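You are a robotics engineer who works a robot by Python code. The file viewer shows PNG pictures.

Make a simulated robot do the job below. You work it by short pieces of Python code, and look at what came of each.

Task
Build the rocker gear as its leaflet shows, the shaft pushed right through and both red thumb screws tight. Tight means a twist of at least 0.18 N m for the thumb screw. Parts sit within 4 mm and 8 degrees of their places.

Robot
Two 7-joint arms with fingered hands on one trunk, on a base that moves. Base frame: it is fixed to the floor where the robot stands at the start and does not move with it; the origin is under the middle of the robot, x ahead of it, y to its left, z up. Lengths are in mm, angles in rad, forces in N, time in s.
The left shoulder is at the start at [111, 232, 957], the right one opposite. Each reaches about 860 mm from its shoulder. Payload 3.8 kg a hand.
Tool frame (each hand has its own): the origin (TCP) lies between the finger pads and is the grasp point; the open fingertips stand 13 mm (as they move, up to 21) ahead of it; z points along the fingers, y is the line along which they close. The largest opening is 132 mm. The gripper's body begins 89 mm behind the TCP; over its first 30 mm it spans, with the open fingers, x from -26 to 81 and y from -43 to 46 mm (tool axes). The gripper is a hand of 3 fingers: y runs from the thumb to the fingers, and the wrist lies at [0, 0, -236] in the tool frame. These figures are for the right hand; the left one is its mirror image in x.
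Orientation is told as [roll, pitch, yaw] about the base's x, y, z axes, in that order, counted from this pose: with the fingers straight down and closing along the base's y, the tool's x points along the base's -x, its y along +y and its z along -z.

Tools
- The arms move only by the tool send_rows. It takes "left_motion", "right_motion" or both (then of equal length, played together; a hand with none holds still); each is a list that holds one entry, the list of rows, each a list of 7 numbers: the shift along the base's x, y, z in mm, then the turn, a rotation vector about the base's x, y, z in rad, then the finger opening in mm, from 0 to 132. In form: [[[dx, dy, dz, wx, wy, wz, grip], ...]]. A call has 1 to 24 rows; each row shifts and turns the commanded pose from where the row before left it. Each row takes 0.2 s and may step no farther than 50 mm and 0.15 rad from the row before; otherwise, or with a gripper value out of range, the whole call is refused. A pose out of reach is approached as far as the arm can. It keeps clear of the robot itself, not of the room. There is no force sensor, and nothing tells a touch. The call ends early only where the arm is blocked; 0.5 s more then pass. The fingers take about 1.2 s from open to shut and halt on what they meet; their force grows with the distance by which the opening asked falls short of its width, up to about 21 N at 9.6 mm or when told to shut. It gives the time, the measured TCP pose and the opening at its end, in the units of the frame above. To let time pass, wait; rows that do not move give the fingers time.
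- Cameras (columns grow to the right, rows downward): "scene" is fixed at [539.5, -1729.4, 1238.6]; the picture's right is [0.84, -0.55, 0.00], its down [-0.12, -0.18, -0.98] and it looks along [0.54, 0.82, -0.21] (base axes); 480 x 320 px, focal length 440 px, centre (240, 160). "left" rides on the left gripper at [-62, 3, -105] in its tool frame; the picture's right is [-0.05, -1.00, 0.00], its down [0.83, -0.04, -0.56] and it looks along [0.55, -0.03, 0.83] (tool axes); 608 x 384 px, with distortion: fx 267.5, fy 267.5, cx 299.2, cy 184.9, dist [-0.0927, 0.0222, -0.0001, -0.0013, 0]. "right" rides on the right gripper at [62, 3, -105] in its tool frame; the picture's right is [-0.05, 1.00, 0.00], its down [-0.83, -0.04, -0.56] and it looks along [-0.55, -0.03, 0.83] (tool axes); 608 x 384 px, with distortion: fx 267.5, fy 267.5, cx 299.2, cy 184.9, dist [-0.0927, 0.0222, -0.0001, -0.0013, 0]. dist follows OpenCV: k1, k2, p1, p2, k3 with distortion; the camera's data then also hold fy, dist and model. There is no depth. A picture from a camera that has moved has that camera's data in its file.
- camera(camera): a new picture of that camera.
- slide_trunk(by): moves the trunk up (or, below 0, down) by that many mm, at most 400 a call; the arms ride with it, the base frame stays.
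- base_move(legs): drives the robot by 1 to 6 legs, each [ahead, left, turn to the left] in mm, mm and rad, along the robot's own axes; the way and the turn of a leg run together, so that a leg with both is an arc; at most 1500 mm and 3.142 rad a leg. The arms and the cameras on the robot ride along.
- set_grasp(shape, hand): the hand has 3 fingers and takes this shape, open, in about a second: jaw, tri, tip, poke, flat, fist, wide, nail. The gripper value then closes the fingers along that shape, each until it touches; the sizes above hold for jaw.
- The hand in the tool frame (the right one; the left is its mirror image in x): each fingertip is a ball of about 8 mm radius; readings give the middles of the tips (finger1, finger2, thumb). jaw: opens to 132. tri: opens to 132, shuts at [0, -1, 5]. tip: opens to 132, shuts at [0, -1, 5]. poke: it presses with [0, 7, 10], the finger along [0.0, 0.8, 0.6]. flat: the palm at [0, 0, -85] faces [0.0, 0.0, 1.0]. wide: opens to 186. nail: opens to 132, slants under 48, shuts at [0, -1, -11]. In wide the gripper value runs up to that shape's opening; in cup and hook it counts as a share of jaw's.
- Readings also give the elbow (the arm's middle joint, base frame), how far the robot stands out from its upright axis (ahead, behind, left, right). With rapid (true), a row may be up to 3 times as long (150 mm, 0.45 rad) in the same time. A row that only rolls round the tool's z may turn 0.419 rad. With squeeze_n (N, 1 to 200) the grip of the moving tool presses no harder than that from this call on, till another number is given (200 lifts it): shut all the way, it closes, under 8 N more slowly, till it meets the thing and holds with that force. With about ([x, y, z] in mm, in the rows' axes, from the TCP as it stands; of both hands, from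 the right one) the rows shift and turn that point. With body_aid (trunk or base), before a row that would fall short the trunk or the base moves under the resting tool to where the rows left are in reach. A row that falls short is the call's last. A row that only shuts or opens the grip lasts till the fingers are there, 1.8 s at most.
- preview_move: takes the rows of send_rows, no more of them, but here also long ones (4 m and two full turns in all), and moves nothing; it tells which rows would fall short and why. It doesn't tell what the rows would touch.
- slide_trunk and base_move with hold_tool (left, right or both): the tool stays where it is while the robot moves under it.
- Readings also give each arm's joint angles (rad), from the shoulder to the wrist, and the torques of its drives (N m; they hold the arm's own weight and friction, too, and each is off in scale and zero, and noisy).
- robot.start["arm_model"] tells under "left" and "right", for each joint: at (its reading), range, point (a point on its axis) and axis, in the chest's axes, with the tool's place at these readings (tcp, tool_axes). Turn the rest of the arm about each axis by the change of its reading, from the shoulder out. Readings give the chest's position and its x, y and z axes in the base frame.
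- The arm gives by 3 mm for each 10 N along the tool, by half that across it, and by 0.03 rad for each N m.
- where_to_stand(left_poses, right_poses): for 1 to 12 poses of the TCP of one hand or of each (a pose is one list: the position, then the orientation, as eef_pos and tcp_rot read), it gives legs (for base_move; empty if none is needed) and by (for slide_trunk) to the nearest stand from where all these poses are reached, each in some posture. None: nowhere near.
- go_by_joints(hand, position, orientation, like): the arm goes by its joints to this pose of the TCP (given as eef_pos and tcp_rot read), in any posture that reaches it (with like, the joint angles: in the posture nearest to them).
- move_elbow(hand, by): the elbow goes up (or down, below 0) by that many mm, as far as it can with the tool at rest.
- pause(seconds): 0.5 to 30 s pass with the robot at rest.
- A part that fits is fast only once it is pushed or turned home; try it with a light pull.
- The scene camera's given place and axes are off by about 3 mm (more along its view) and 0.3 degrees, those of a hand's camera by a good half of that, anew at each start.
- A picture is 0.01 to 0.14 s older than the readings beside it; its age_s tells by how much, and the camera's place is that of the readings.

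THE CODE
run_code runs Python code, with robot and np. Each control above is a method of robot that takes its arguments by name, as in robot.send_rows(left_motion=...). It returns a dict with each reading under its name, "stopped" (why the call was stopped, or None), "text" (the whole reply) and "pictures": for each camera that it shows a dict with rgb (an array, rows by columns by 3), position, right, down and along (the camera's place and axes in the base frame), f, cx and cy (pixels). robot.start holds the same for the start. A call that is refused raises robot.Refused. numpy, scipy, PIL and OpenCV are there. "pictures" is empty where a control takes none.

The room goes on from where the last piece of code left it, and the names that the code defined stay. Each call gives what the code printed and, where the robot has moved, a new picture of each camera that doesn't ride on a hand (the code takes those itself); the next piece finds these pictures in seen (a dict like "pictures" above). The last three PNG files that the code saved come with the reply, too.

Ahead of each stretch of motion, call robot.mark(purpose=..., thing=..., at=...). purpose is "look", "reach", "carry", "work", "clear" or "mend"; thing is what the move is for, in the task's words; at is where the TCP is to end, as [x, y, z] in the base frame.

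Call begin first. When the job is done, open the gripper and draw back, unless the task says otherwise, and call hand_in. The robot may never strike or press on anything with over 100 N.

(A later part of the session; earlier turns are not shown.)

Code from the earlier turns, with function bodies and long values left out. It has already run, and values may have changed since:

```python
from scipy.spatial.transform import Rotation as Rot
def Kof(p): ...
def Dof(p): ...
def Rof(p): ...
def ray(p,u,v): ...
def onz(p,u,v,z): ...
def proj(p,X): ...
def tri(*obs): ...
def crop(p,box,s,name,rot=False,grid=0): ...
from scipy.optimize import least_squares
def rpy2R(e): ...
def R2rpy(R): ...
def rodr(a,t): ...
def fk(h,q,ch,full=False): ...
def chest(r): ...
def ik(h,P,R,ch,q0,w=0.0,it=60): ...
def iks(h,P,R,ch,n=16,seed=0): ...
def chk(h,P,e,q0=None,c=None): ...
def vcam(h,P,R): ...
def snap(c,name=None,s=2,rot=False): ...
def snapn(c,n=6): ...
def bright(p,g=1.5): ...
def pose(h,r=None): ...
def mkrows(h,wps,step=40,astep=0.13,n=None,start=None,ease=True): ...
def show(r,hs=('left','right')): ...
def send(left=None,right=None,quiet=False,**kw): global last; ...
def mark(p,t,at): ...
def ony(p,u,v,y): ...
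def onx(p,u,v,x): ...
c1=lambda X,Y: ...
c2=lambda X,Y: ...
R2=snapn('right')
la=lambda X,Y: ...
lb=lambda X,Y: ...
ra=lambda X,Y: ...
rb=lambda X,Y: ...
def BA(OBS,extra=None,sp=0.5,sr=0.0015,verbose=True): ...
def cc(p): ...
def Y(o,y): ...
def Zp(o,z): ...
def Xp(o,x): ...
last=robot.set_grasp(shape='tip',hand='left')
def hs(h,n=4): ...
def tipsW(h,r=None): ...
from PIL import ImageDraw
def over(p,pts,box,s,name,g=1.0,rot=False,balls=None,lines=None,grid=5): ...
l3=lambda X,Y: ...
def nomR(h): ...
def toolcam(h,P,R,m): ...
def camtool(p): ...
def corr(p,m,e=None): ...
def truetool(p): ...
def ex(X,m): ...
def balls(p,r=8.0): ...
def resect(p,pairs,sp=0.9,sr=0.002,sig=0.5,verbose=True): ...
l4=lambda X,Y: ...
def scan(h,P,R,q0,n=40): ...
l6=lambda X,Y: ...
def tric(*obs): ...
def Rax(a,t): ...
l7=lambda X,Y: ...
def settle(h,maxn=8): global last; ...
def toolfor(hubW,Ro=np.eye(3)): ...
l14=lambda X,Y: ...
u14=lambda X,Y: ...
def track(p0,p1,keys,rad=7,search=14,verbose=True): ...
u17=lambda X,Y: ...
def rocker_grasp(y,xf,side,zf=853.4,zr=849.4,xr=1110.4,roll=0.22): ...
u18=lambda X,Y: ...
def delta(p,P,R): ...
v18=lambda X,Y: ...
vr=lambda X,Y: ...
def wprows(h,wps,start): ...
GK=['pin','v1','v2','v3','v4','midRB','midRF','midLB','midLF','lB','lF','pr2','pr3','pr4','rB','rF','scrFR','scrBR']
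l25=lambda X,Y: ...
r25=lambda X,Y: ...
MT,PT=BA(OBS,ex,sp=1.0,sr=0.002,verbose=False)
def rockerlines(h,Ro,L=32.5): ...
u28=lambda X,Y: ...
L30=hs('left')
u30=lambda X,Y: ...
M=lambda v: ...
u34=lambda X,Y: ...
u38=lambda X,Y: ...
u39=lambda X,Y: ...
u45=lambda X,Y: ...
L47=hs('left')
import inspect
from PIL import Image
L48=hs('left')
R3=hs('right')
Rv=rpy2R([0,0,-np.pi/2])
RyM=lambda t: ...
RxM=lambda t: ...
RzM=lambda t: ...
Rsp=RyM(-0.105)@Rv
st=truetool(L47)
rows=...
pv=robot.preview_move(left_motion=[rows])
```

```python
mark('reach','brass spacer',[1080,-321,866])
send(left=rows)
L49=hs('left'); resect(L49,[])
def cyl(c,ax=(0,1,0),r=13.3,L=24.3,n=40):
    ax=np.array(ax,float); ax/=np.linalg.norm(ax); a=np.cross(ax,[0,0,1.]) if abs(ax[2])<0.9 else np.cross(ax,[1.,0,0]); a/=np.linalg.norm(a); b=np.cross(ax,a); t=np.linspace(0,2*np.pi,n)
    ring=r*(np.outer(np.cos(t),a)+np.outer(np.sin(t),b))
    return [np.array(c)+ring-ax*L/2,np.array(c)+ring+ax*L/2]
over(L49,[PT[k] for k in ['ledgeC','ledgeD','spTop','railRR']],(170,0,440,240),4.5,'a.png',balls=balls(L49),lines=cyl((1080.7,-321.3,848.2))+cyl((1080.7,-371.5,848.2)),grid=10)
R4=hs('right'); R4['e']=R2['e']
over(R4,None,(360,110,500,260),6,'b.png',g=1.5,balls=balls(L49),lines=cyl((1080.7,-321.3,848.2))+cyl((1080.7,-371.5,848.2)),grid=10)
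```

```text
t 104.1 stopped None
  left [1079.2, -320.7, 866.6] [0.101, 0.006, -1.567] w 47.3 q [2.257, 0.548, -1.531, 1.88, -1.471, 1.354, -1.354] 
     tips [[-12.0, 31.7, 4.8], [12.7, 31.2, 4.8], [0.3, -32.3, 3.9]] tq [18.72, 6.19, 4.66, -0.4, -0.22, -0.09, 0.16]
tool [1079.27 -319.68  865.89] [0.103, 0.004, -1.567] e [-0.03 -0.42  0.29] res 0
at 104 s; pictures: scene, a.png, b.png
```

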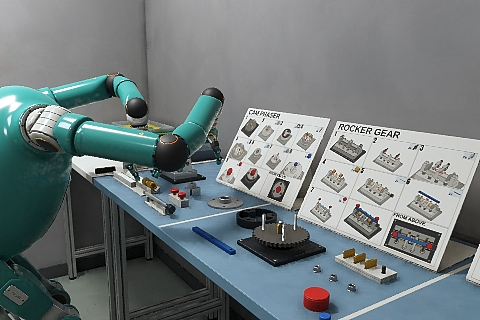

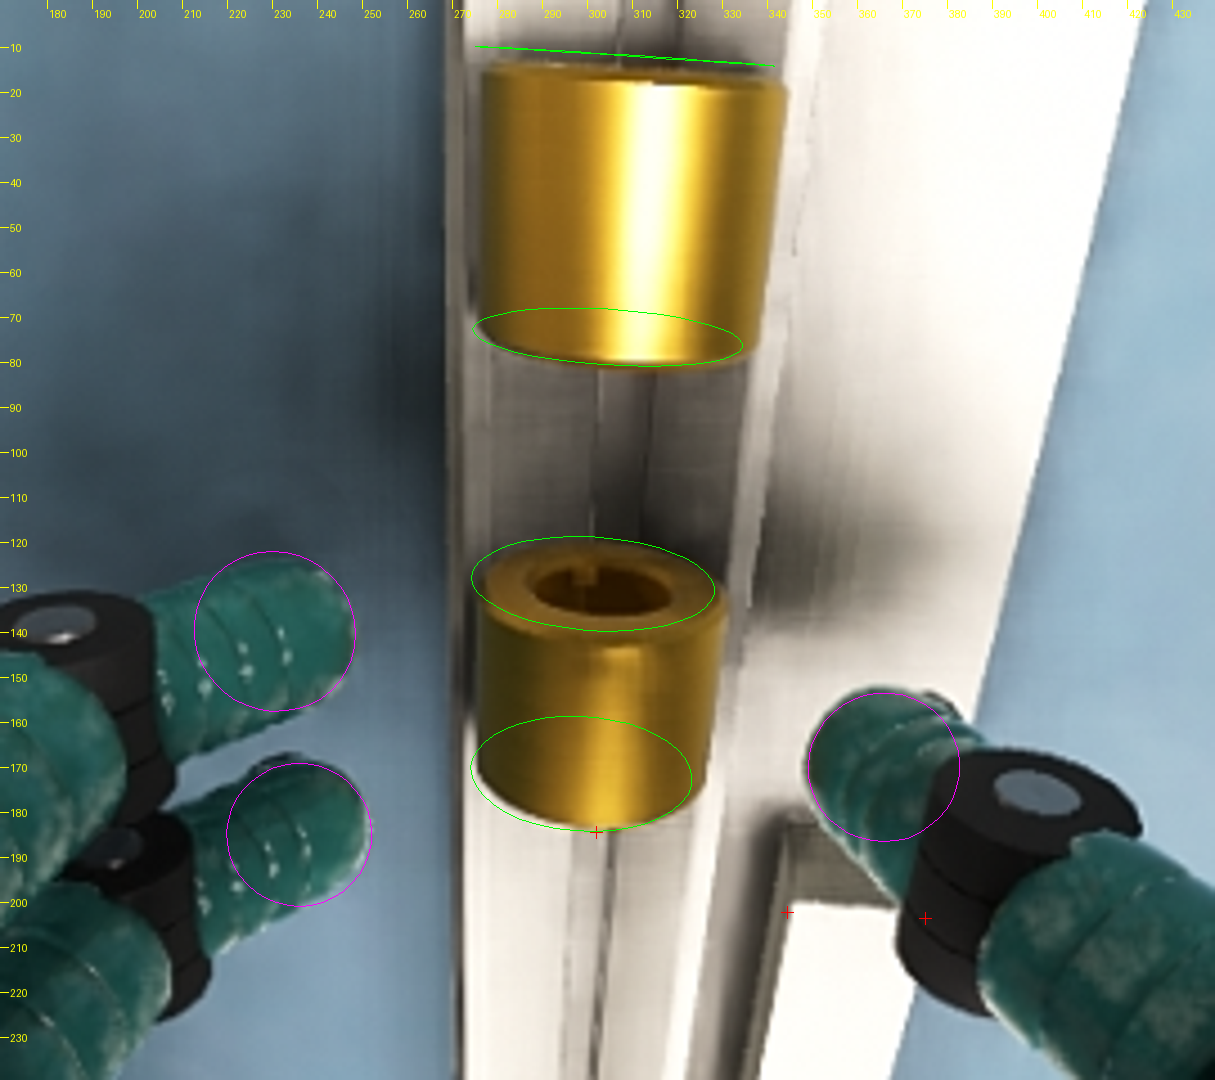

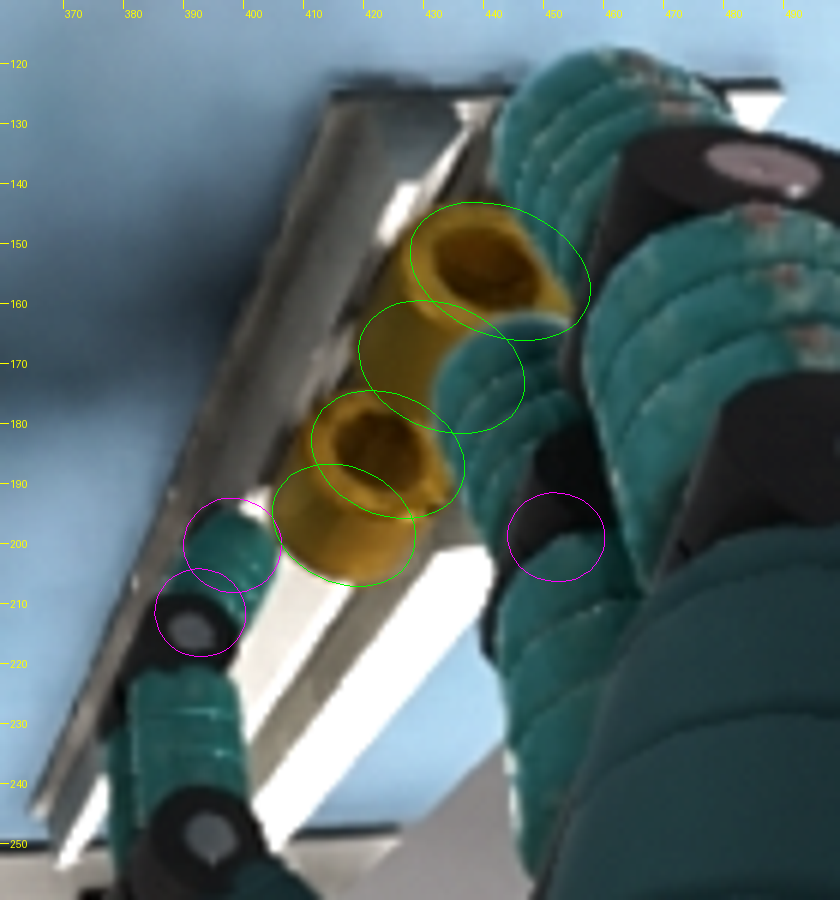

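```python
from scipy.spatial import ConvexHull
from scipy.ndimage import map_coordinates, gaussian_filter
def sphull(q,c,ax,r,L,ch_=0.9,n=72):
    pts=np.vstack(cyl(c,ax,r-ch_,L,n)+cyl(c,ax,r,L-2*ch_,n)); uv=proj(q,pts); h=ConvexHull(uv); return uv[h.vertices],h.equations
def fitsp(p,c0,r=13.3,L=24.3,ax0=(0,1,0),free=(1,1,1,0,0,0,0),prior=(3,3,1,0.05,0.05,1,1),name=None,srch=5,excl=None):
    q=cc(p); im=p['rgb'].astype(float); m=gaussian_filter((im[...,0]-im[...,2])/(im[...,0]+im[...,2]+30),0.5); teal=(im[...,1]-im[...,0])/(im[...,1]+im[...,0]+30)
    x=np.zeros(7); fr=np.array(free,bool); ax0=np.array(ax0,float)
    mod=lambda x:(np.array(c0)+x[:3],ax0+np.array([x[3],0,x[4]]),r+x[5],L+x[6])
    for it in range(4):
        hv,eq=sphull(q,*mod(x)); hv=np.vstack([hv,hv[:1]]); s=np.r_[0,np.cumsum(np.linalg.norm(np.diff(hv,axis=0),axis=1))]; t=np.arange(0,s[-1],2.0)
        P_=np.c_[np.interp(t,s,hv[:,0]),np.interp(t,s,hv[:,1])]; N=eq[np.argmax(P_@eq[:,:2].T+eq[:,2],1),:2]; E=[]
        d=np.arange(-srch,srch+.01,0.25) if it==0 else np.arange(-3,3.01,0.25)
        for a,n_ in zip(P_,N):
            S=a+np.outer(d,n_)-0.5
            if S.min()<1 or S[:,1].max()>382: continue
            v=map_coordinates(m,[S[:,1],S[:,0]],order=1); tl=map_coordinates(teal,[S[:,1],S[:,0]],order=1)
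            g=-(v[2:]-v[:-2]); k=g.argmax()+1
            if v[0]-v[-1]<0.15 or tl.max()>0.12 or k<2 or k>len(d)-3: continue
            w=np.clip(g-0.5*g.max(),0,None)*(np.abs(d[1:-1]-d[k])<1.6); e=a+n_*(w@d[1:-1]/w.sum())
            if excl and excl(e): continue
            E.append(e)
        E=np.array(E)
        def f(y):
            z=x.copy(); z[fr]=y; _,eq=sphull(q,*mod(z)); return np.r_[(E@eq[:,:2].T+eq[:,2]).max(1)/1.0,y/np.array(prior)[fr]]
        so=least_squares(f,x[fr],loss='soft_l1',f_scale=0.5,diff_step=None,x_scale=np.array(prior)[fr]); x[fr]=so.x
    c,ax,r_,L_=mod(x); print('spacer',c.round(2),'ax',ax.round(3),'r %.2f L %.2f n %d rms %.2f'%(r_,L_,len(E),np.sqrt(np.mean(so.fun[:len(E)]**2))))
    if name:
        hv,_=sphull(q,*mod(x)); u,v=hv.mean(0); box=(int(u-90),max(int(v-70),0),int(u+90),int(v+70)); s=6
        crop(p,box,s,name,grid=10); I=Image.open(name); D=ImageDraw.Draw(I); D.line([tuple(a) for a in (np.vstack([hv,hv[:1]])-box[:2])*s],fill=(0,255,0))
        for a in (E-box[:2])*s: D.ellipse([a[0]-2,a[1]-2,a[0]+2,a[1]+2],fill=(255,0,0))
        I.save(name)
    return c,ax,r_,L_
s1=fitsp(L49,(1080,-321.3,848.2),free=(1,1,0,0,0,1,1),name='a.png')
s2=fitsp(L49,(1080,-371.0,848.2),free=(1,1,0,0,0,1,1),name='b.png')
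print(truetool(L49)[0],[b[0].round(1) for b in balls(L49)])
```

```text
spacer [1079.44 -321.29  848.2 ] ax [0. 1. 0.] r 13.31 L 24.21 n 101 rms 0.40
spacer [1079.61 -370.55  848.2 ] ax [0. 1. 0.] r 13.42 L 23.29 n 113 rms 0.31
[1079.27 -319.68  865.89] [array([1111.3, -331.6,  864.3]), array([1110.7, -306.9,  864.4]), array([1047.5, -319.5,  858.7])]
at 104 s; pictures: a.png, b.png
```

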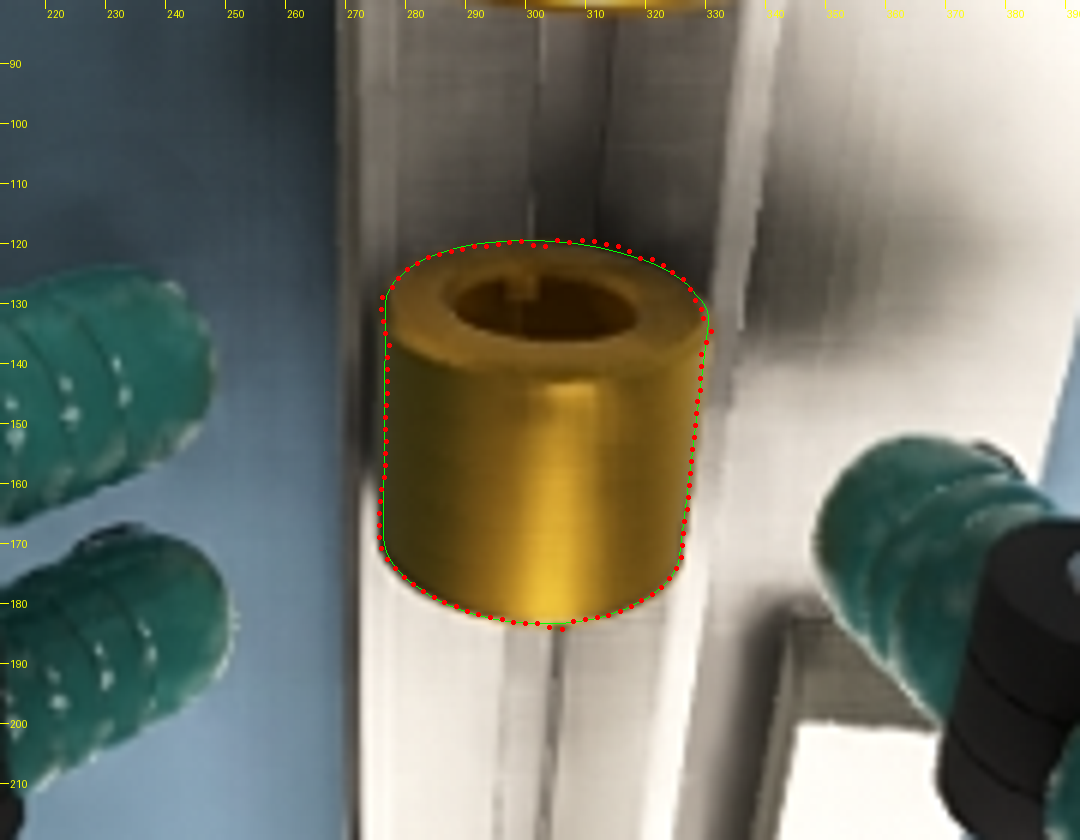

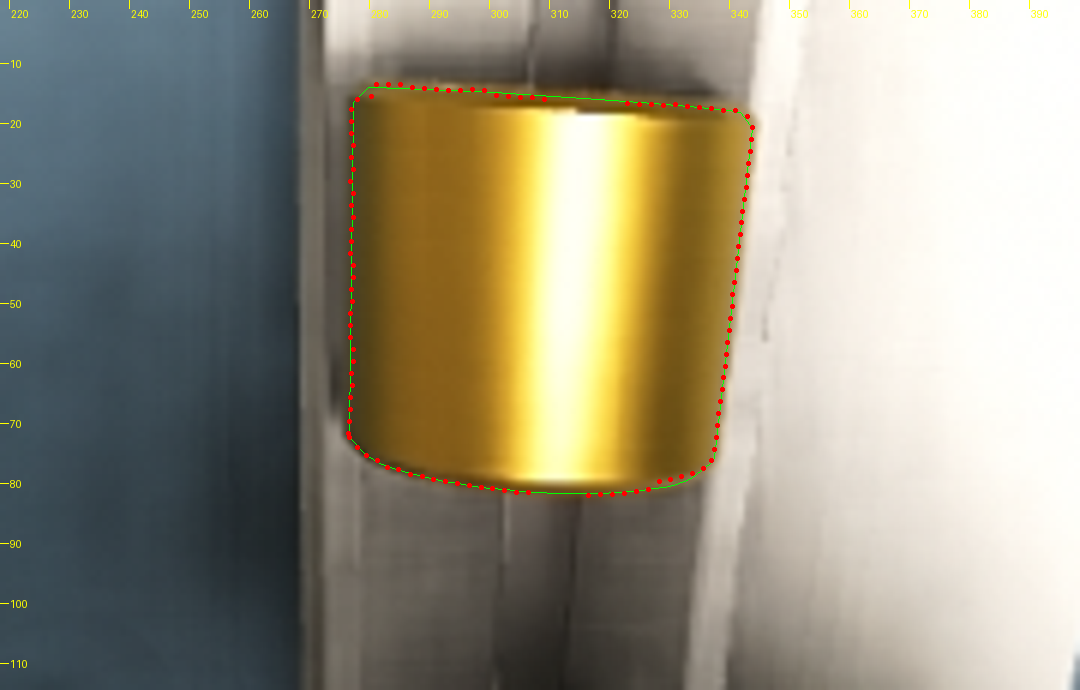

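```python
mark('reach','brass spacer',[1079,-321,856])
send(left=[[-0.3,-1.3,-7,0,0,0,40],[0,0,-3.2,0,0,0,38]])
L50=hs('left'); resect(L50,[])
s1=fitsp(L50,(1080,-321.3,848.2),free=(1,1,0,0,0,1,1))
s2=fitsp(L50,(1080,-371.0,848.2),free=(1,1,0,0,0,1,1))
over(L50,[PT[k] for k in ['ledgeC','ledgeD','spTop','railRR']],(170,0,440,240),4.5,'a.png',balls=balls(L50),lines=cyl(s1[0]),grid=10)
R5=hs('right'); R5['e']=R2['e']
over(R5,None,(360,130,470,240),9,'b.png',g=1.5,balls=balls(L50),lines=cyl((1080.7,-321.3,848.2))+cyl((1080.7,-371.5,848.2)),grid=10)
print([b[0].round(1) for b in balls(L50)])
```

```text
t 105.0 stopped None
  left [1079.2, -322.0, 855.3] [0.101, 0.004, -1.567] w 38.9 q [2.241, 0.536, -1.545, 1.878, -1.496, 1.342, -1.346] 
     tips [[-12.0, 27.6, 4.4], [11.3, 25.5, 4.8], [0.1, -27.9, 4.1]] tq [18.77, 5.3, 4.49, -0.83, -0.2, -0.07, 0.07]
tool [1079.37 -321.19  854.79] [0.101, 0.004, -1.566] e [-0.07 -0.33  0.21] res 0
spacer [1079.61 -321.44  848.2 ] ax [0. 1. 0.] r 13.31 L 24.37 n 108 rms 0.44
spacer [1079.86 -370.59  848.2 ] ax [0. 1. 0.] r 13.42 L 23.17 n 133 rms 0.46
[array([1107.3, -333.1,  853.2]), array([1105.2, -309.8,  852.6]), array([1052. , -321.2,  847.9])]
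at 105 s; pictures: scene, a.png, b.png
```

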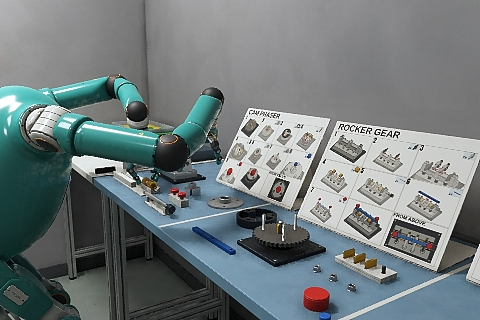

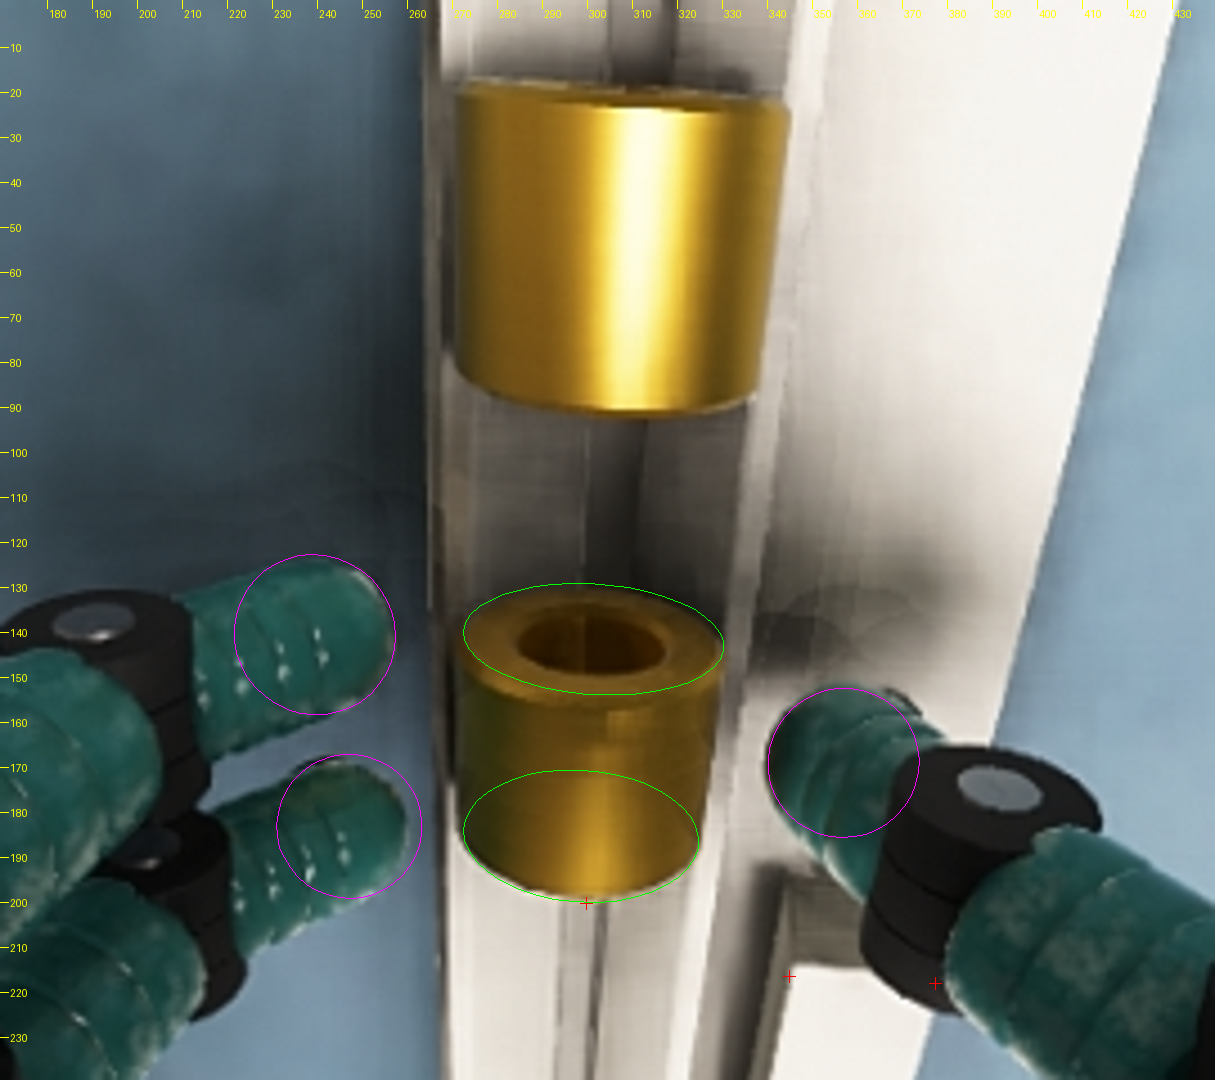

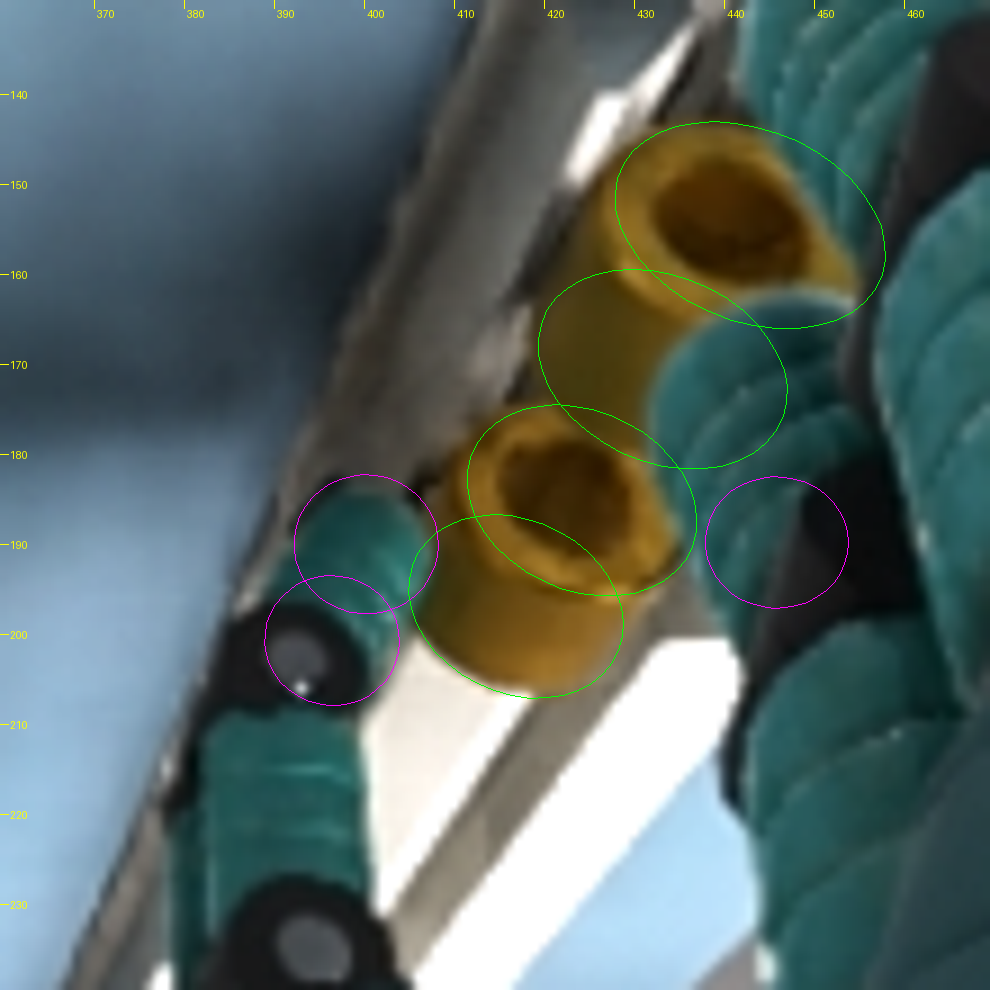

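```python
mark('reach','brass spacer',[1079,-321,856])
send(left=[[0,0,0,0,0,0,0]],squeeze_n=8); settle('left')
L51=hs('left'); resect(L51,[])
s1=fitsp(L51,(1080,-321.3,848.2),free=(1,1,0,1,0,0,0))
over(L51,[PT[k] for k in ['ledgeC','ledgeD','spTop','railRR']],(200,60,400,240),6,'a.png',balls=balls(L51),lines=cyl(s1[0],s1[1]),grid=10)
R6=hs('right'); R6['e']=R2['e']
over(R6,None,(360,130,470,240),9,'b.png',g=1.5,balls=balls(L51),lines=cyl((1080.7,-321.3,848.2))+cyl((1080.7,-371.5,848.2)),grid=10)
print([b[0].round(1) for b in balls(L51)])
```

```text
t 106.1 stopped None
  left [1079.2, -322.1, 855.5] [0.101, 0.004, -1.567] w 21.3 q [2.241, 0.536, -1.543, 1.878, -1.496, 1.342, -1.346] 
     tips [[-11.5, 19.6, 4.5], [12.1, 19.4, 5.8], [0.9, -19.5, 4.1]] tq [18.49, 6.04, 4.48, -0.71, -0.04, 0.02, 0.13]
    106.6 21.5 [[-11.5, 19.6, 4.5], [11.4, 19.4, 5.2], [0.9, -19.5, 4.1]]
    107.1 21.5 [[-11.5, 19.6, 4.5], [11.4, 19.4, 5.2], [0.9, -19.5, 4.1]]
tool [1079.32 -321.3   854.98] [0.101, 0.004, -1.567] e [-0.09 -0.33  0.21] res 0
spacer [1079.66 -321.44  848.2 ] ax [0. 1. 0.] r 13.30 L 24.30 n 75 rms 0.51
[array([1099.3, -332.7,  852.4]), array([1099.1, -309.8,  851.8]), array([1060.3, -320.4,  848.9])]
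at 107 s; pictures: scene, a.png, b.png
```

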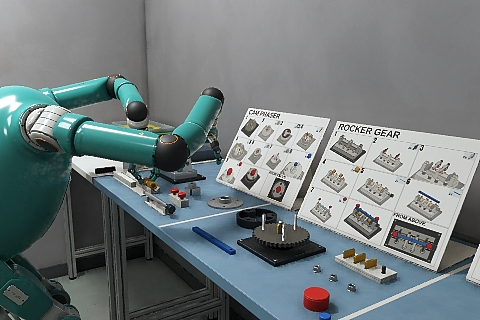

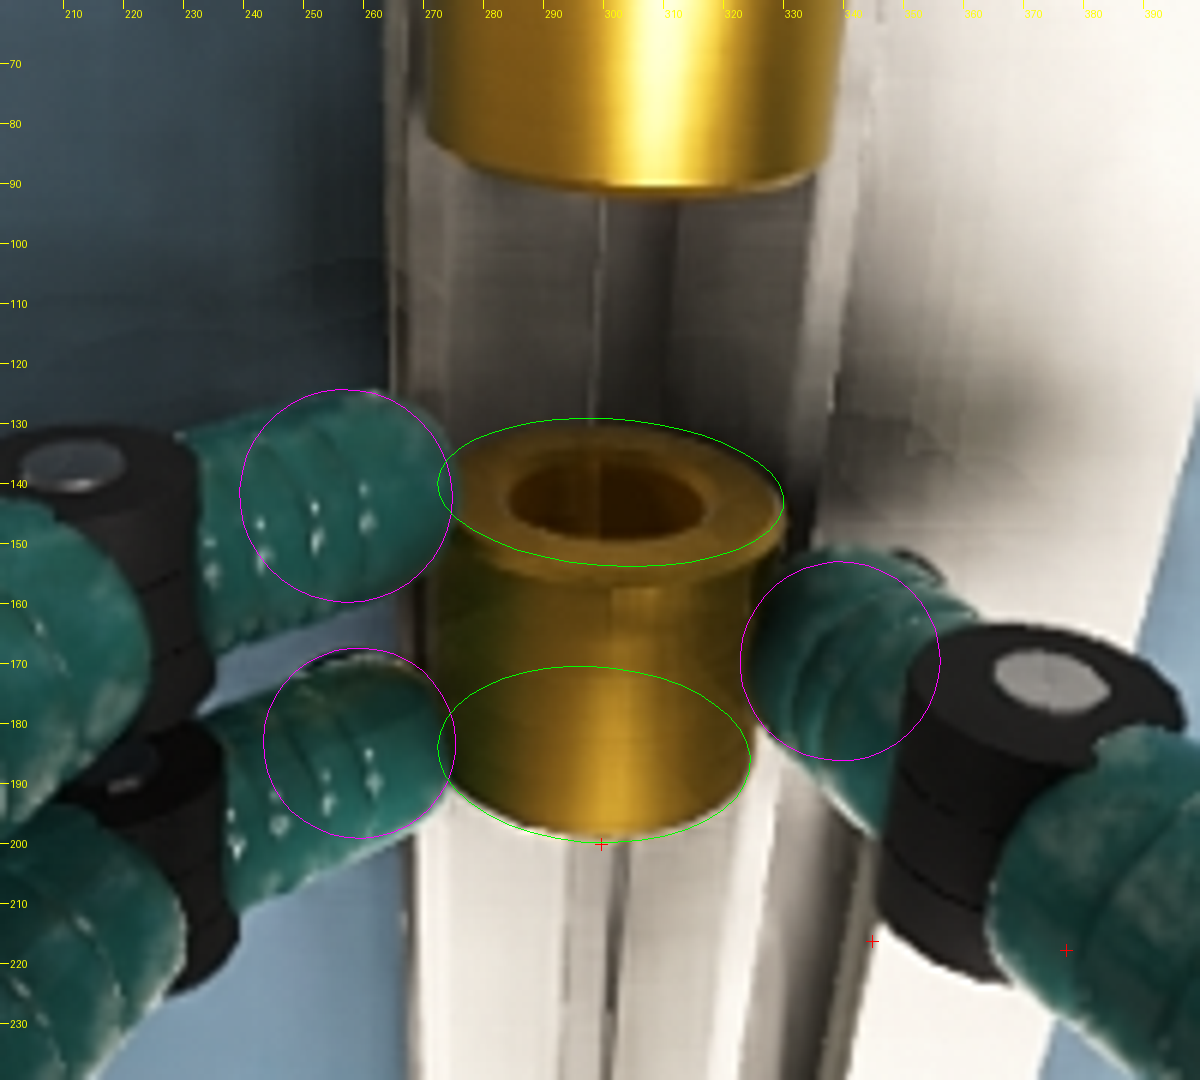

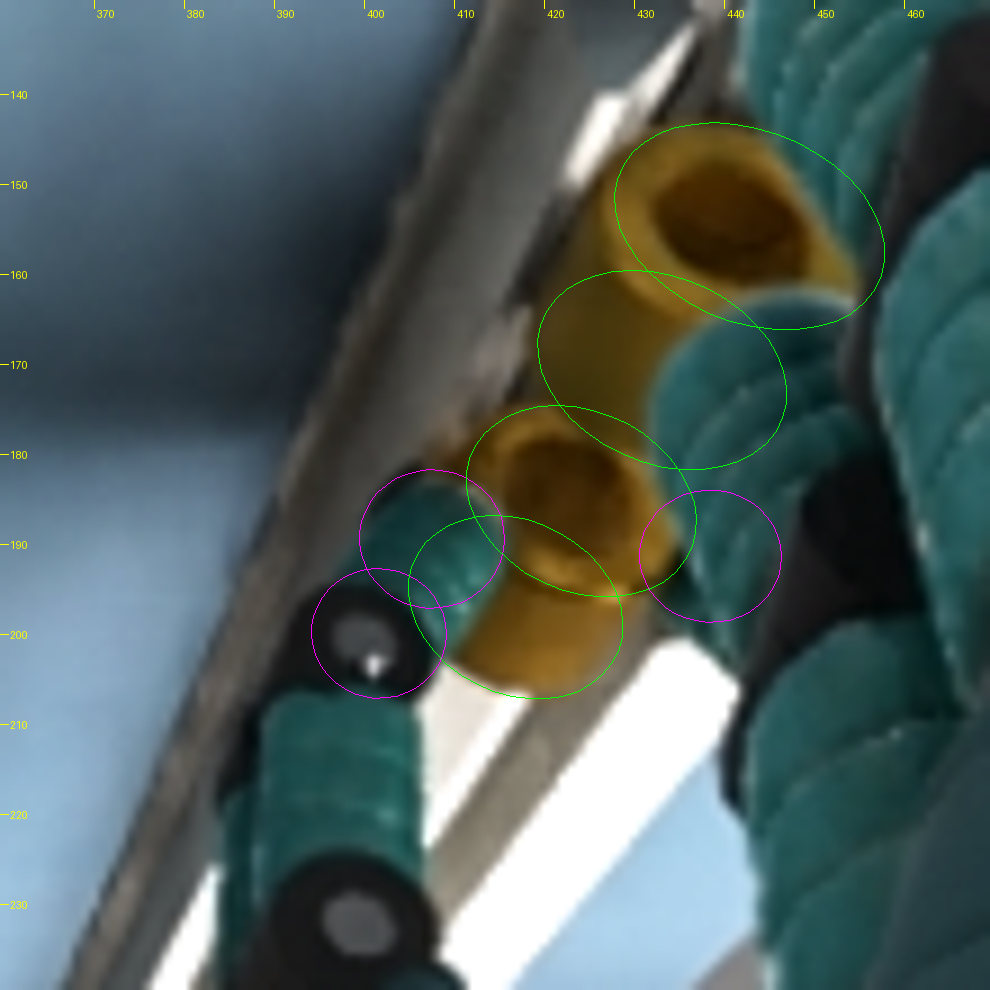

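```python
P0,R0t=truetool(L51); P0=P0+[0,0,1.7]
HT=R0t.T@(np.array([1079.66,-320.6,848.2])-P0); RT=R0t.T.copy(); print('HT',HT)
Ro=RyM(-0.245)
Pg,Rg=toolfor([1250.9,-164.2,888.3+33],Ro); print(Pg,R2rpy(Rg))
mark('carry','brass spacer',Pg.round().tolist())
send(left=[[0,0,5,0,0,0,0],[0,0,10,0,0,0,0],[0,0,12,0,0,0,0]],quiet=True); print(last['left_width'],last['left_fingertips'])
if 19<last['left_width']<24:
    rows=mkrows('left',[((1100,-298,912),None,0,30),((1200,-185,936),Rg,0),((1232,-166,934),Rg,0,25),(Pg,Rg,0,14)],start=(P0+[0,0,27],R0t),step=38)
    send(left=rows)
L52=hs('left'); resect(L52,[])
pr=track(L47,L52,GK); resect(L52,pr)
P,R=truetool(L52); c=P+R@HT; print('pred',c)
over(L52,[PT[k] for k in GK],(170,0,440,260),4.2,'a.png',balls=balls(L52),lines=cyl(c),grid=10)
R7=hs('right'); R7['e']=R2['e']
over(R7,None,(220,200,350,320),8,'b.png',g=1.5,balls=balls(L52),lines=cyl(c),grid=10)
```

```text
HT [ 0.67 -0.52  8.48]
[1248.52 -164.9   929.45] [ 0.35  0.   -1.57]
8.3 [[-12.1, 11.0, 5.4], [12.2, 11.2, 5.0], [-0.1, -12.2, 2.4]]
tool [1078.31 -321.76  881.43] [0.102, 0.004, -1.568] e [-0.46 -0.1   0.03] res 0
tracked []
tool [1078.31 -321.76  881.43] [0.102, 0.004, -1.568] e [-0.46 -0.1   0.03] res 0
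pred [1078.66 -321.05  872.94]
at 108 s; pictures: scene, a.png, b.png
```

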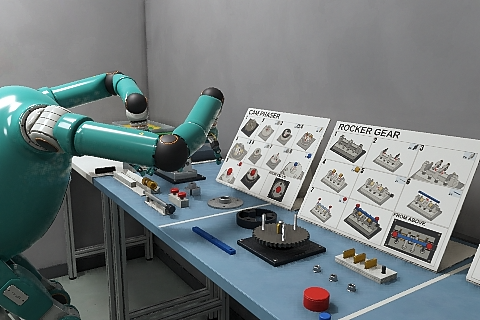

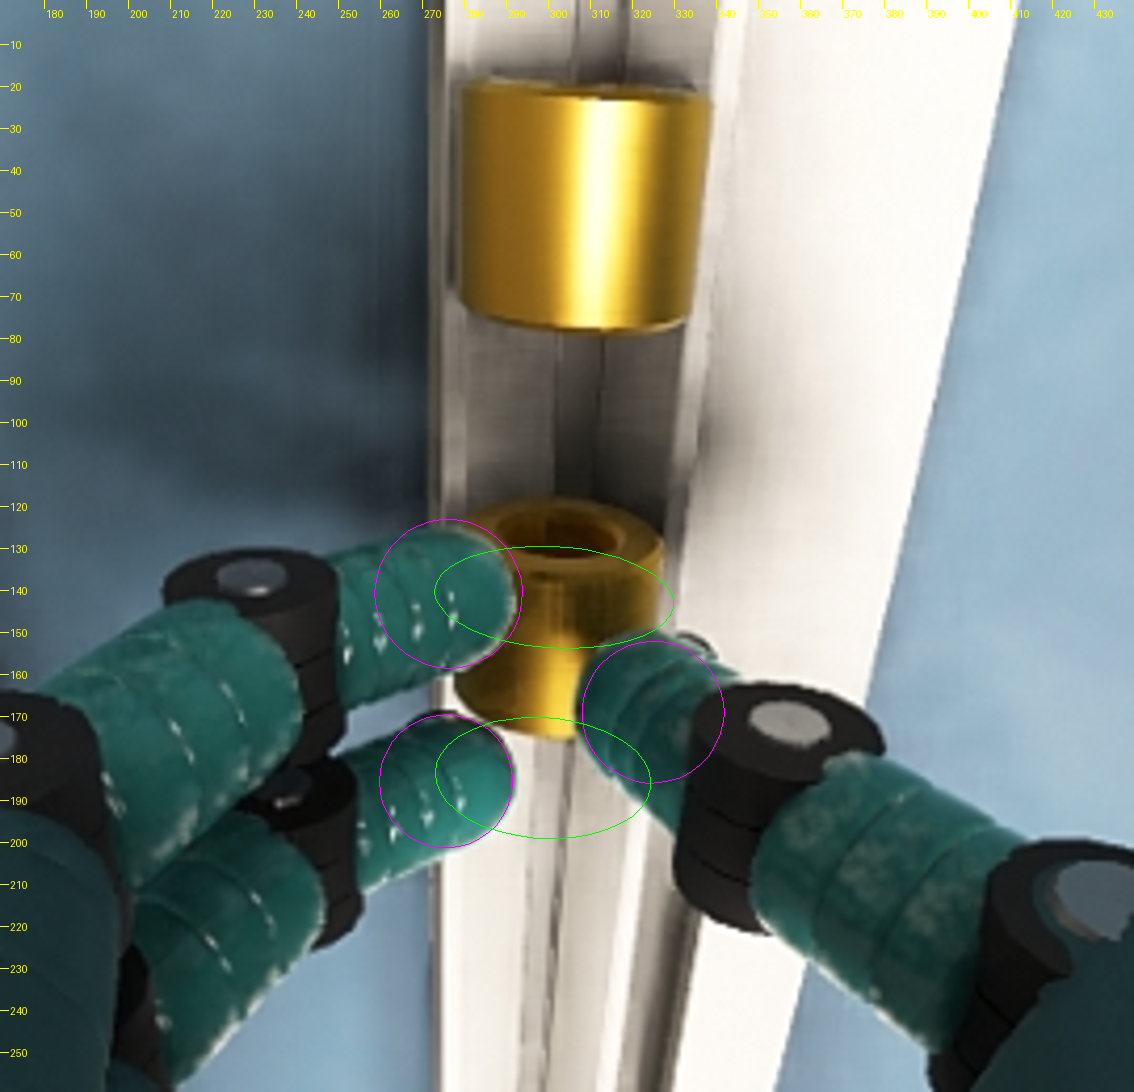

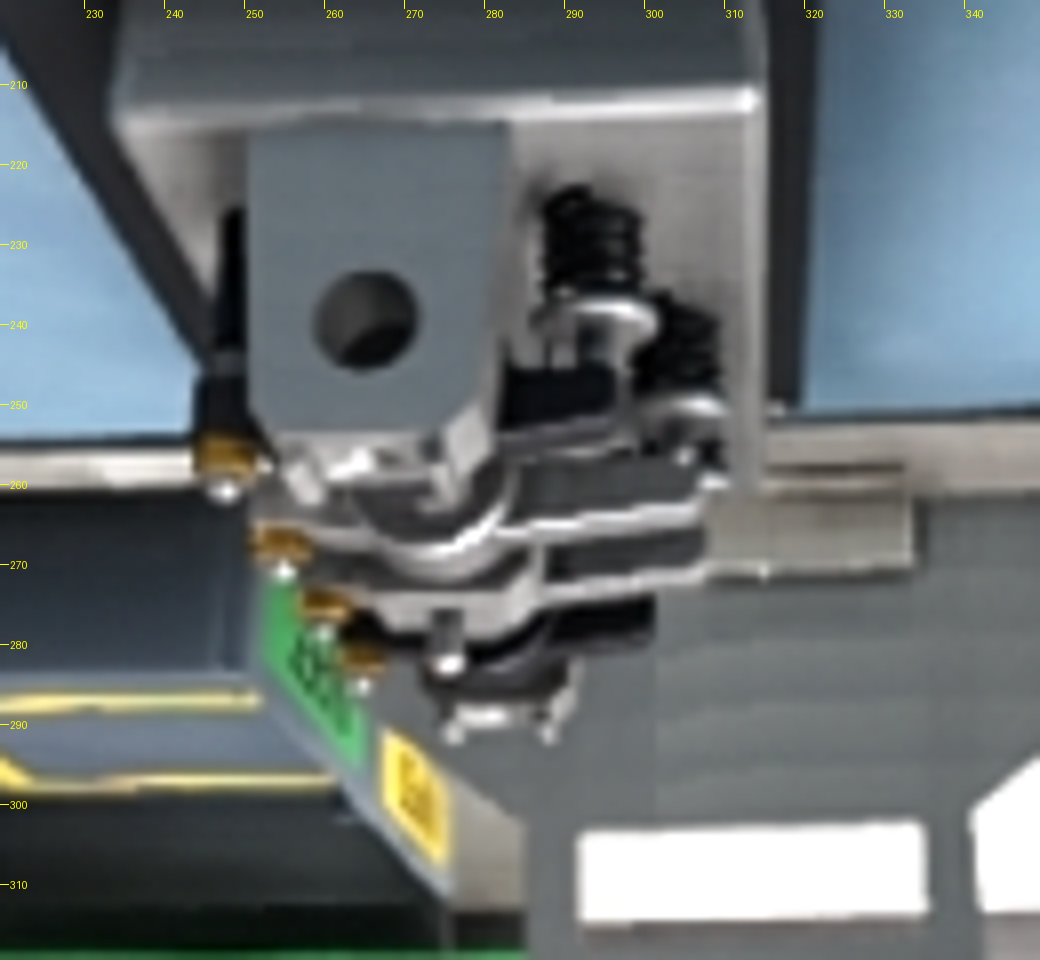

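```python
L53=hs('left'); L53['e']=L52['e']
s1=fitsp(L53,(1079.6,-321.3,848.2),free=(1,1,0,1,0,0,0),name='a.png')
s2=fitsp(L53,(1080,-371.0,848.2),free=(1,1,0,0,0,1,1))
print(last['text'][:1800])
R8=hs('right',8); R8['e']=R2['e']
crop(bright(R8,1.4),(395,110,500,215),10,'b.png',grid=10)
print(robot.start['text'][:3000] if 'text' in robot.start else '')
```

```text
spacer [1079.93 -318.77  848.2 ] ax [-0.02  1.    0.  ] r 13.30 L 24.30 n 50 rms 0.46
spacer [1080.01 -370.24  848.2 ] ax [0. 1. 0.] r 13.40 L 23.05 n 101 rms 0.35
time: 108.1
left_eef_pos: [1077.2, -322.0, 881.5]
left_tcp_rot: [0.102, 0.005, -1.57]
left_width: 8.3
left_shape: tip
left_fingertips: [[-12.1, 11.0, 5.4], [12.2, 11.2, 5.0], [-0.1, -12.2, 2.4]]
left_joint angles: [2.276, 0.553, -1.503, 1.874, -1.443, 1.379, -1.36]
left_joint torques: [19.36, 4.63, 4.77, -0.92, -0.19, 0.15, 0.09]
left_elbow: [1079.7, -30.5, 1176.6]
right_eef_pos: [1205.3, -471.5, 922.8]
right_tcp_rot: [-0.004, -0.399, 1.573]
right_width: 132.3
right_shape: jaw
right_fingertips: [[11.7, 74.0, 5.1], [-12.3, 74.2, 5.6], [-0.5, -74.9, 3.7]]
right_joint angles: [1.344, 1.204, -0.454, 1.744, 1.733, -1.689, -2.304]
right_joint torques: [12.11, 11.29, 9.01, 0.72, 0.22, 0.29, 0.0]
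right_elbow: [985.1, -730.5, 1026.4]
left joints allow a turn about the tool's z of: [1.571, -4.712]
trunk travel left (down, up): [-377.0, 105.0]
robot x, y, heading: [684.0, -257.9, 0.01]
stands out: [604.0, 280.0, 305.0, 557.0]
chest position: [725.1, -256.3, 1077.3]
chest axes: [[0.8953, 0.0132, -0.4454], [-0.0147, 0.9999, 0.0], [0.4453, 0.0066, 0.8954]]
time: 0.0
left_eef_pos: [433.0, 75.7, 1024.7]
left_tcp_rot: [-0.002, -0.001, 0.0]
left_width: 132.0
left_shape: jaw
left_fingertips: [[-11.7, 74.4, 4.6], [12.0, 74.2, 5.7], [0.5, -75.9, 3.6]]
left_joint angles: [2.649, 0.977, -1.11, 1.628, -0.998, 2.011, -0.14]
left_joint torques: [17.28, 1.85, 3.94, -1.42, -0.09, 0.06, 0.06]
left_elbow: [372.7, 332.0, 1119.9]
right_eef_pos: [435.1, -273.8, 1094.0]
right_tcp_rot: [0.001, 0.0, 0.0]
right_width: 132.2
right_shape: jaw
right_fingertips: [[11.7, 74.0, 5.1], [-12.3, 74.2, 5.6], [-0.5, -74.9, 3.7]]
right_joint angles: [0.323, 2.553, 0.866, 1.3, 2.416, -2.007, -0.972]
right_joint torques: [7.34, 7.24, 5.51, -2.77, 0.0, -0.02, -0.01]
right_elbow: [209.5, -402.9, 1184.0]
trunk travel left (down, up): [-239.0, 243.0]
robot x, y, heading: [-2.0, -1.5, 0.002]
stands out: [520.0, 299.0, 404.0, 483.0]
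chest position: [65.7, 0.8, 945.0]
chest axes: [[0.8097, 0.0, -0.5869], [0.0, 1.0, 0.0], [0.5869, 0.0, 0.8097]]
at 108 s; pictures: a.png, b.png
```

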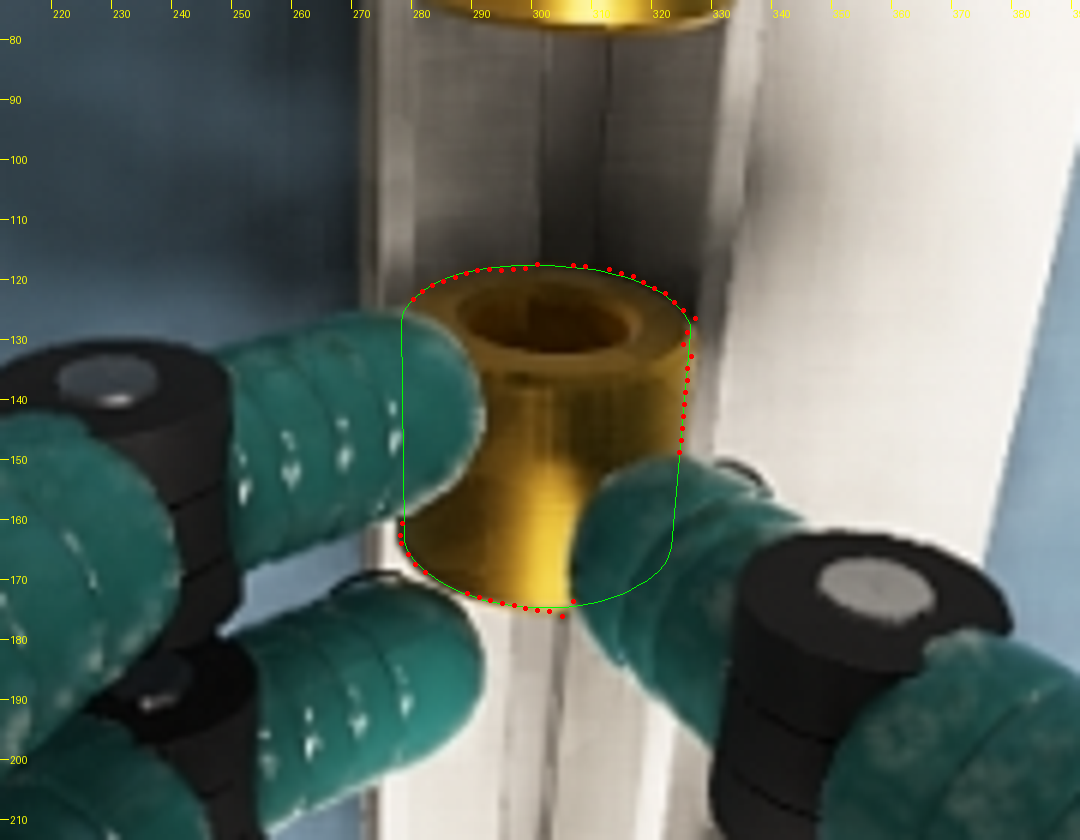

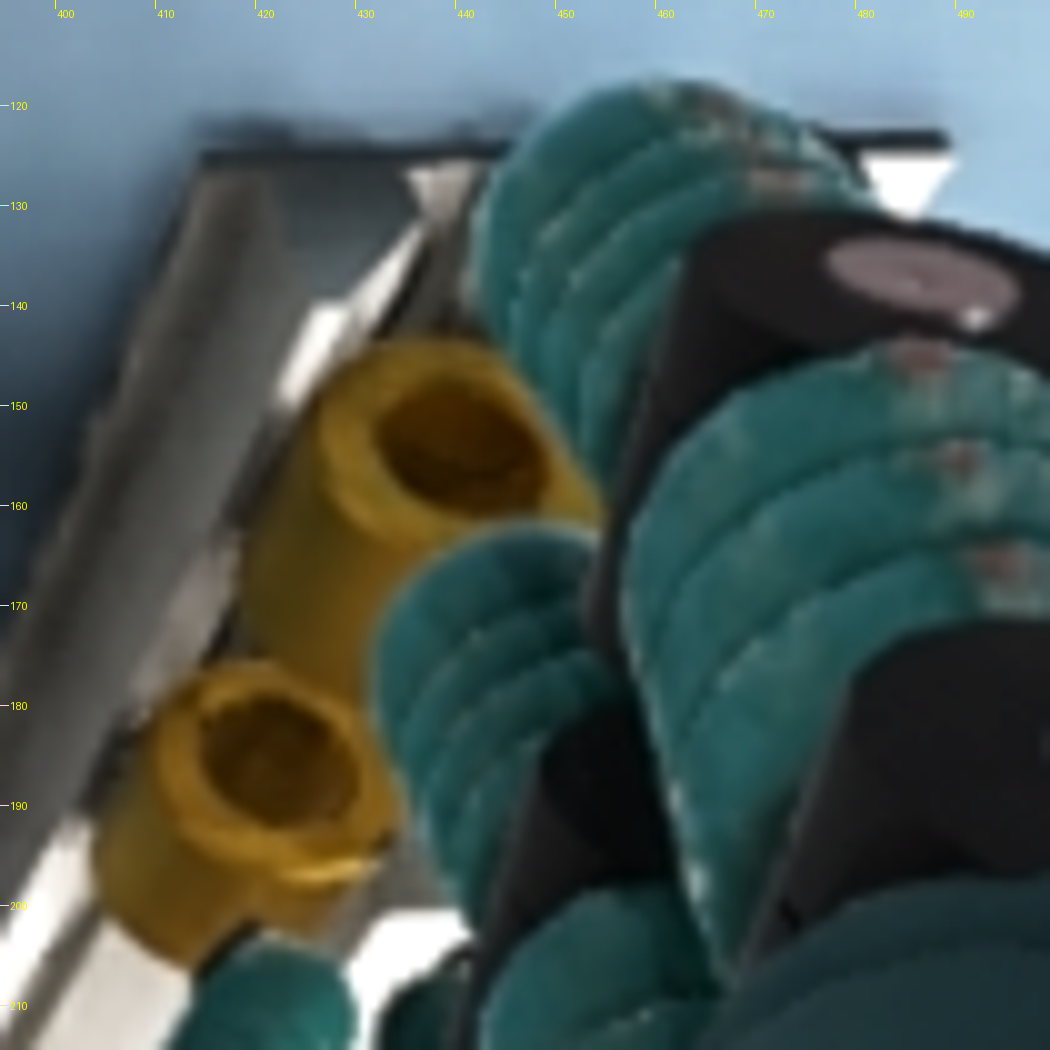

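```python
aT=np.array([12,19,5.2]); tT=np.array([0,-19.2,3.8]); uT=(aT-tT)/np.linalg.norm(aT-tT); mT=(aT+tT)/2
Rn=rpy2R([0,0,-0.304]); v=Rn@uT; axx=np.cross(v,[0,1,0]); Rn=Rot.from_rotvec(axx).as_matrix()@Rn
Rax2=RzM(-0.03)@RyM(-0.28)@Rn
print(Rax2@uT,R2rpy(Rax2))
c1=np.array([1080.0,-318.6,848.2-1.0])   # in the frame of the left hand's prior pose
Pgr=c1+[0,0,10.5]-Rax2@mT; print(Pgr,[ (Pgr+Rax2@np.array(t)-c1).round(1) for t in ([12,24.3,5.2],[-12,24.3,5.2],[0,-24.6,3.8],[-12,8,5])])
st=truetool(L53)
rows=mkrows('left',[(Pgr+[0,0,27],Rax2,33),(Pgr+[0,0,7],Rax2,33,12)],start=st,astep=0.14)
print(np.round(rows,2))
pv=robot.preview_move(left_motion=[rows]); print(pv['text'][:600])
qL=np.array(last['left_joint angles']); ch=chest(last)
q=chk('left',Pgr,Rax2); chk('left',np.array([1250.9,-164.2,911])-Rax2@mT,Rax2,q); chk('left',np.array([1250.9,-245.7,911])-Rax2@mT,Rax2,q); chk('left',Pgr+[0,-52,0],Rax2,q)
```

```text
[ 0.03  1.   -0.  ] [ 0.12 -0.26 -0.34]
[1084.25 -320.59  863.56] [array([ 2.2, 25. , 11.1]), array([24.1, 17.2, 17.2]), array([ -2.3, -25.1,   9.9]), array([19. ,  1.8, 15.5])]
[[  0.38   0.08   0.59  -0.01  -0.01   0.08   2.13]
 [  0.64   0.13   0.98  -0.02  -0.02   0.13   5.67]
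 [  0.64   0.13   0.98  -0.02  -0.02   0.13   9.21]
 [  0.64   0.13   0.98  -0.02  -0.02   0.13  12.76]
 [  0.64   0.13   0.98  -0.02  -0.02   0.13  16.3 ]
 [  0.64   0.13   0.98  -0.02  -0.02   0.13  19.85]
 [  0.64   0.13   0.98  -0.02  -0.02   0.13  23.39]
 [  0.64   0.13   0.98  -0.02  -0.02   0.13  26.94]
 [  0.64   0.13   0.98  -0.02  -0.02   0.13  30.48]
 [  0.45   0.09  -2.62  -0.02  -0.01   0.09  33.  ]
 [  0.     0.   -11.5    0.     0.     0.    33.  ]
 [  0.     0.    -5.18   0.     0.     0.    33.  ]]
every row is in reach
left fingertips at the last pose, as now bent (base frame): [[1100.0, -313.0, 871.0], [1078.0, -306.0, 866.0], [1081.0, -332.0, 867.0]]
left [1084.25 -320.59  863.56] [ 2.29  0.5  -1.56  1.96 -1.65  1.4   0.05] err 0.0 margin 0.55 [1080.05  -45.89 1172.55]
left [1255.15 -166.19  916.86] [ 2.18  0.94 -1.5   1.71 -1.6   1.39 -0.65] err 0.0 margin 0.61 [1058.94   95.27 1169.03]
left [1255.15 -247.69  916.86] [ 2.24  0.71 -1.52  1.55 -1.58  1.4  -0.58] err 0.0 margin 0.61 [1077.78   21.85 1172.43]
left [1084.25 -372.59  863.56] [ 2.31  0.35 -1.55  1.78 -1.62  1.4   0.02] err 0.0 margin 0.61 [1073.17  -95.56 1169.31]
at 108 s; pictures: scene
```

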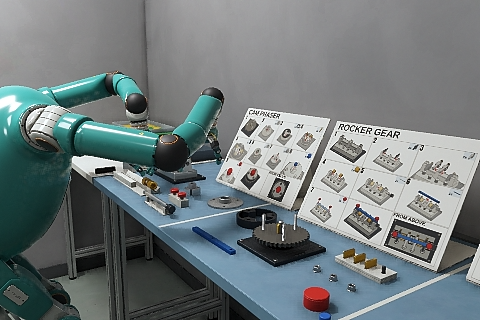

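```python
for i,r in enumerate(rows): r[6]=min(33,14+5*i)
mark('mend','brass spacer',(Pgr+[0,0,7]).round().tolist())
send(left=rows)
L54=hs('left'); resect(L54,[])
s1=fitsp(L54,(1080,-319,847.5),free=(1,1,0,0,0,1,1),name='b.png')
over(L54,[PT[k] for k in ['ledgeC','ledgeD','spTop','railRR']],(150,40,450,260),4,'a.png',balls=balls(L54),lines=cyl(s1[0]),grid=10)
print([b[0].round(1) for b in balls(L54)])
R9=hs('right'); R9['e']=R2['e']
over(R9,None,(370,140,480,250),9,'c.png',g=1.5,balls=balls(L54),lines=cyl((1080.7,-318.6,848.2)),grid=10)
```

```text
t 111.0 stopped None
  left [1084.0, -320.8, 871.7] [0.117, -0.255, -0.344] w 32.6 q [2.36, 0.518, -1.595, 1.963, -1.588, 1.349, 0.037] 
     tips [[-12.1, 25.7, 6.4], [12.8, 25.9, 5.3], [0.0, -25.7, 4.3]] tq [17.64, 6.93, 4.61, -0.94, -0.33, 0.1, 0.13]
tool [1084.23 -320.89  871.31] [0.116, -0.254, -0.345] e [-0.1   0.04  0.16] res 0
spacer [1079.86 -317.43  847.5 ] ax [0. 1. 0.] r 13.24 L 22.48 n 89 rms 0.72
[array([1104.9, -300.4,  871.1]), array([1082. , -292.1,  865.9]), array([1077.5, -345.1,  864.3])]
at 111 s; pictures: scene, b.png, a.png, c.png
```

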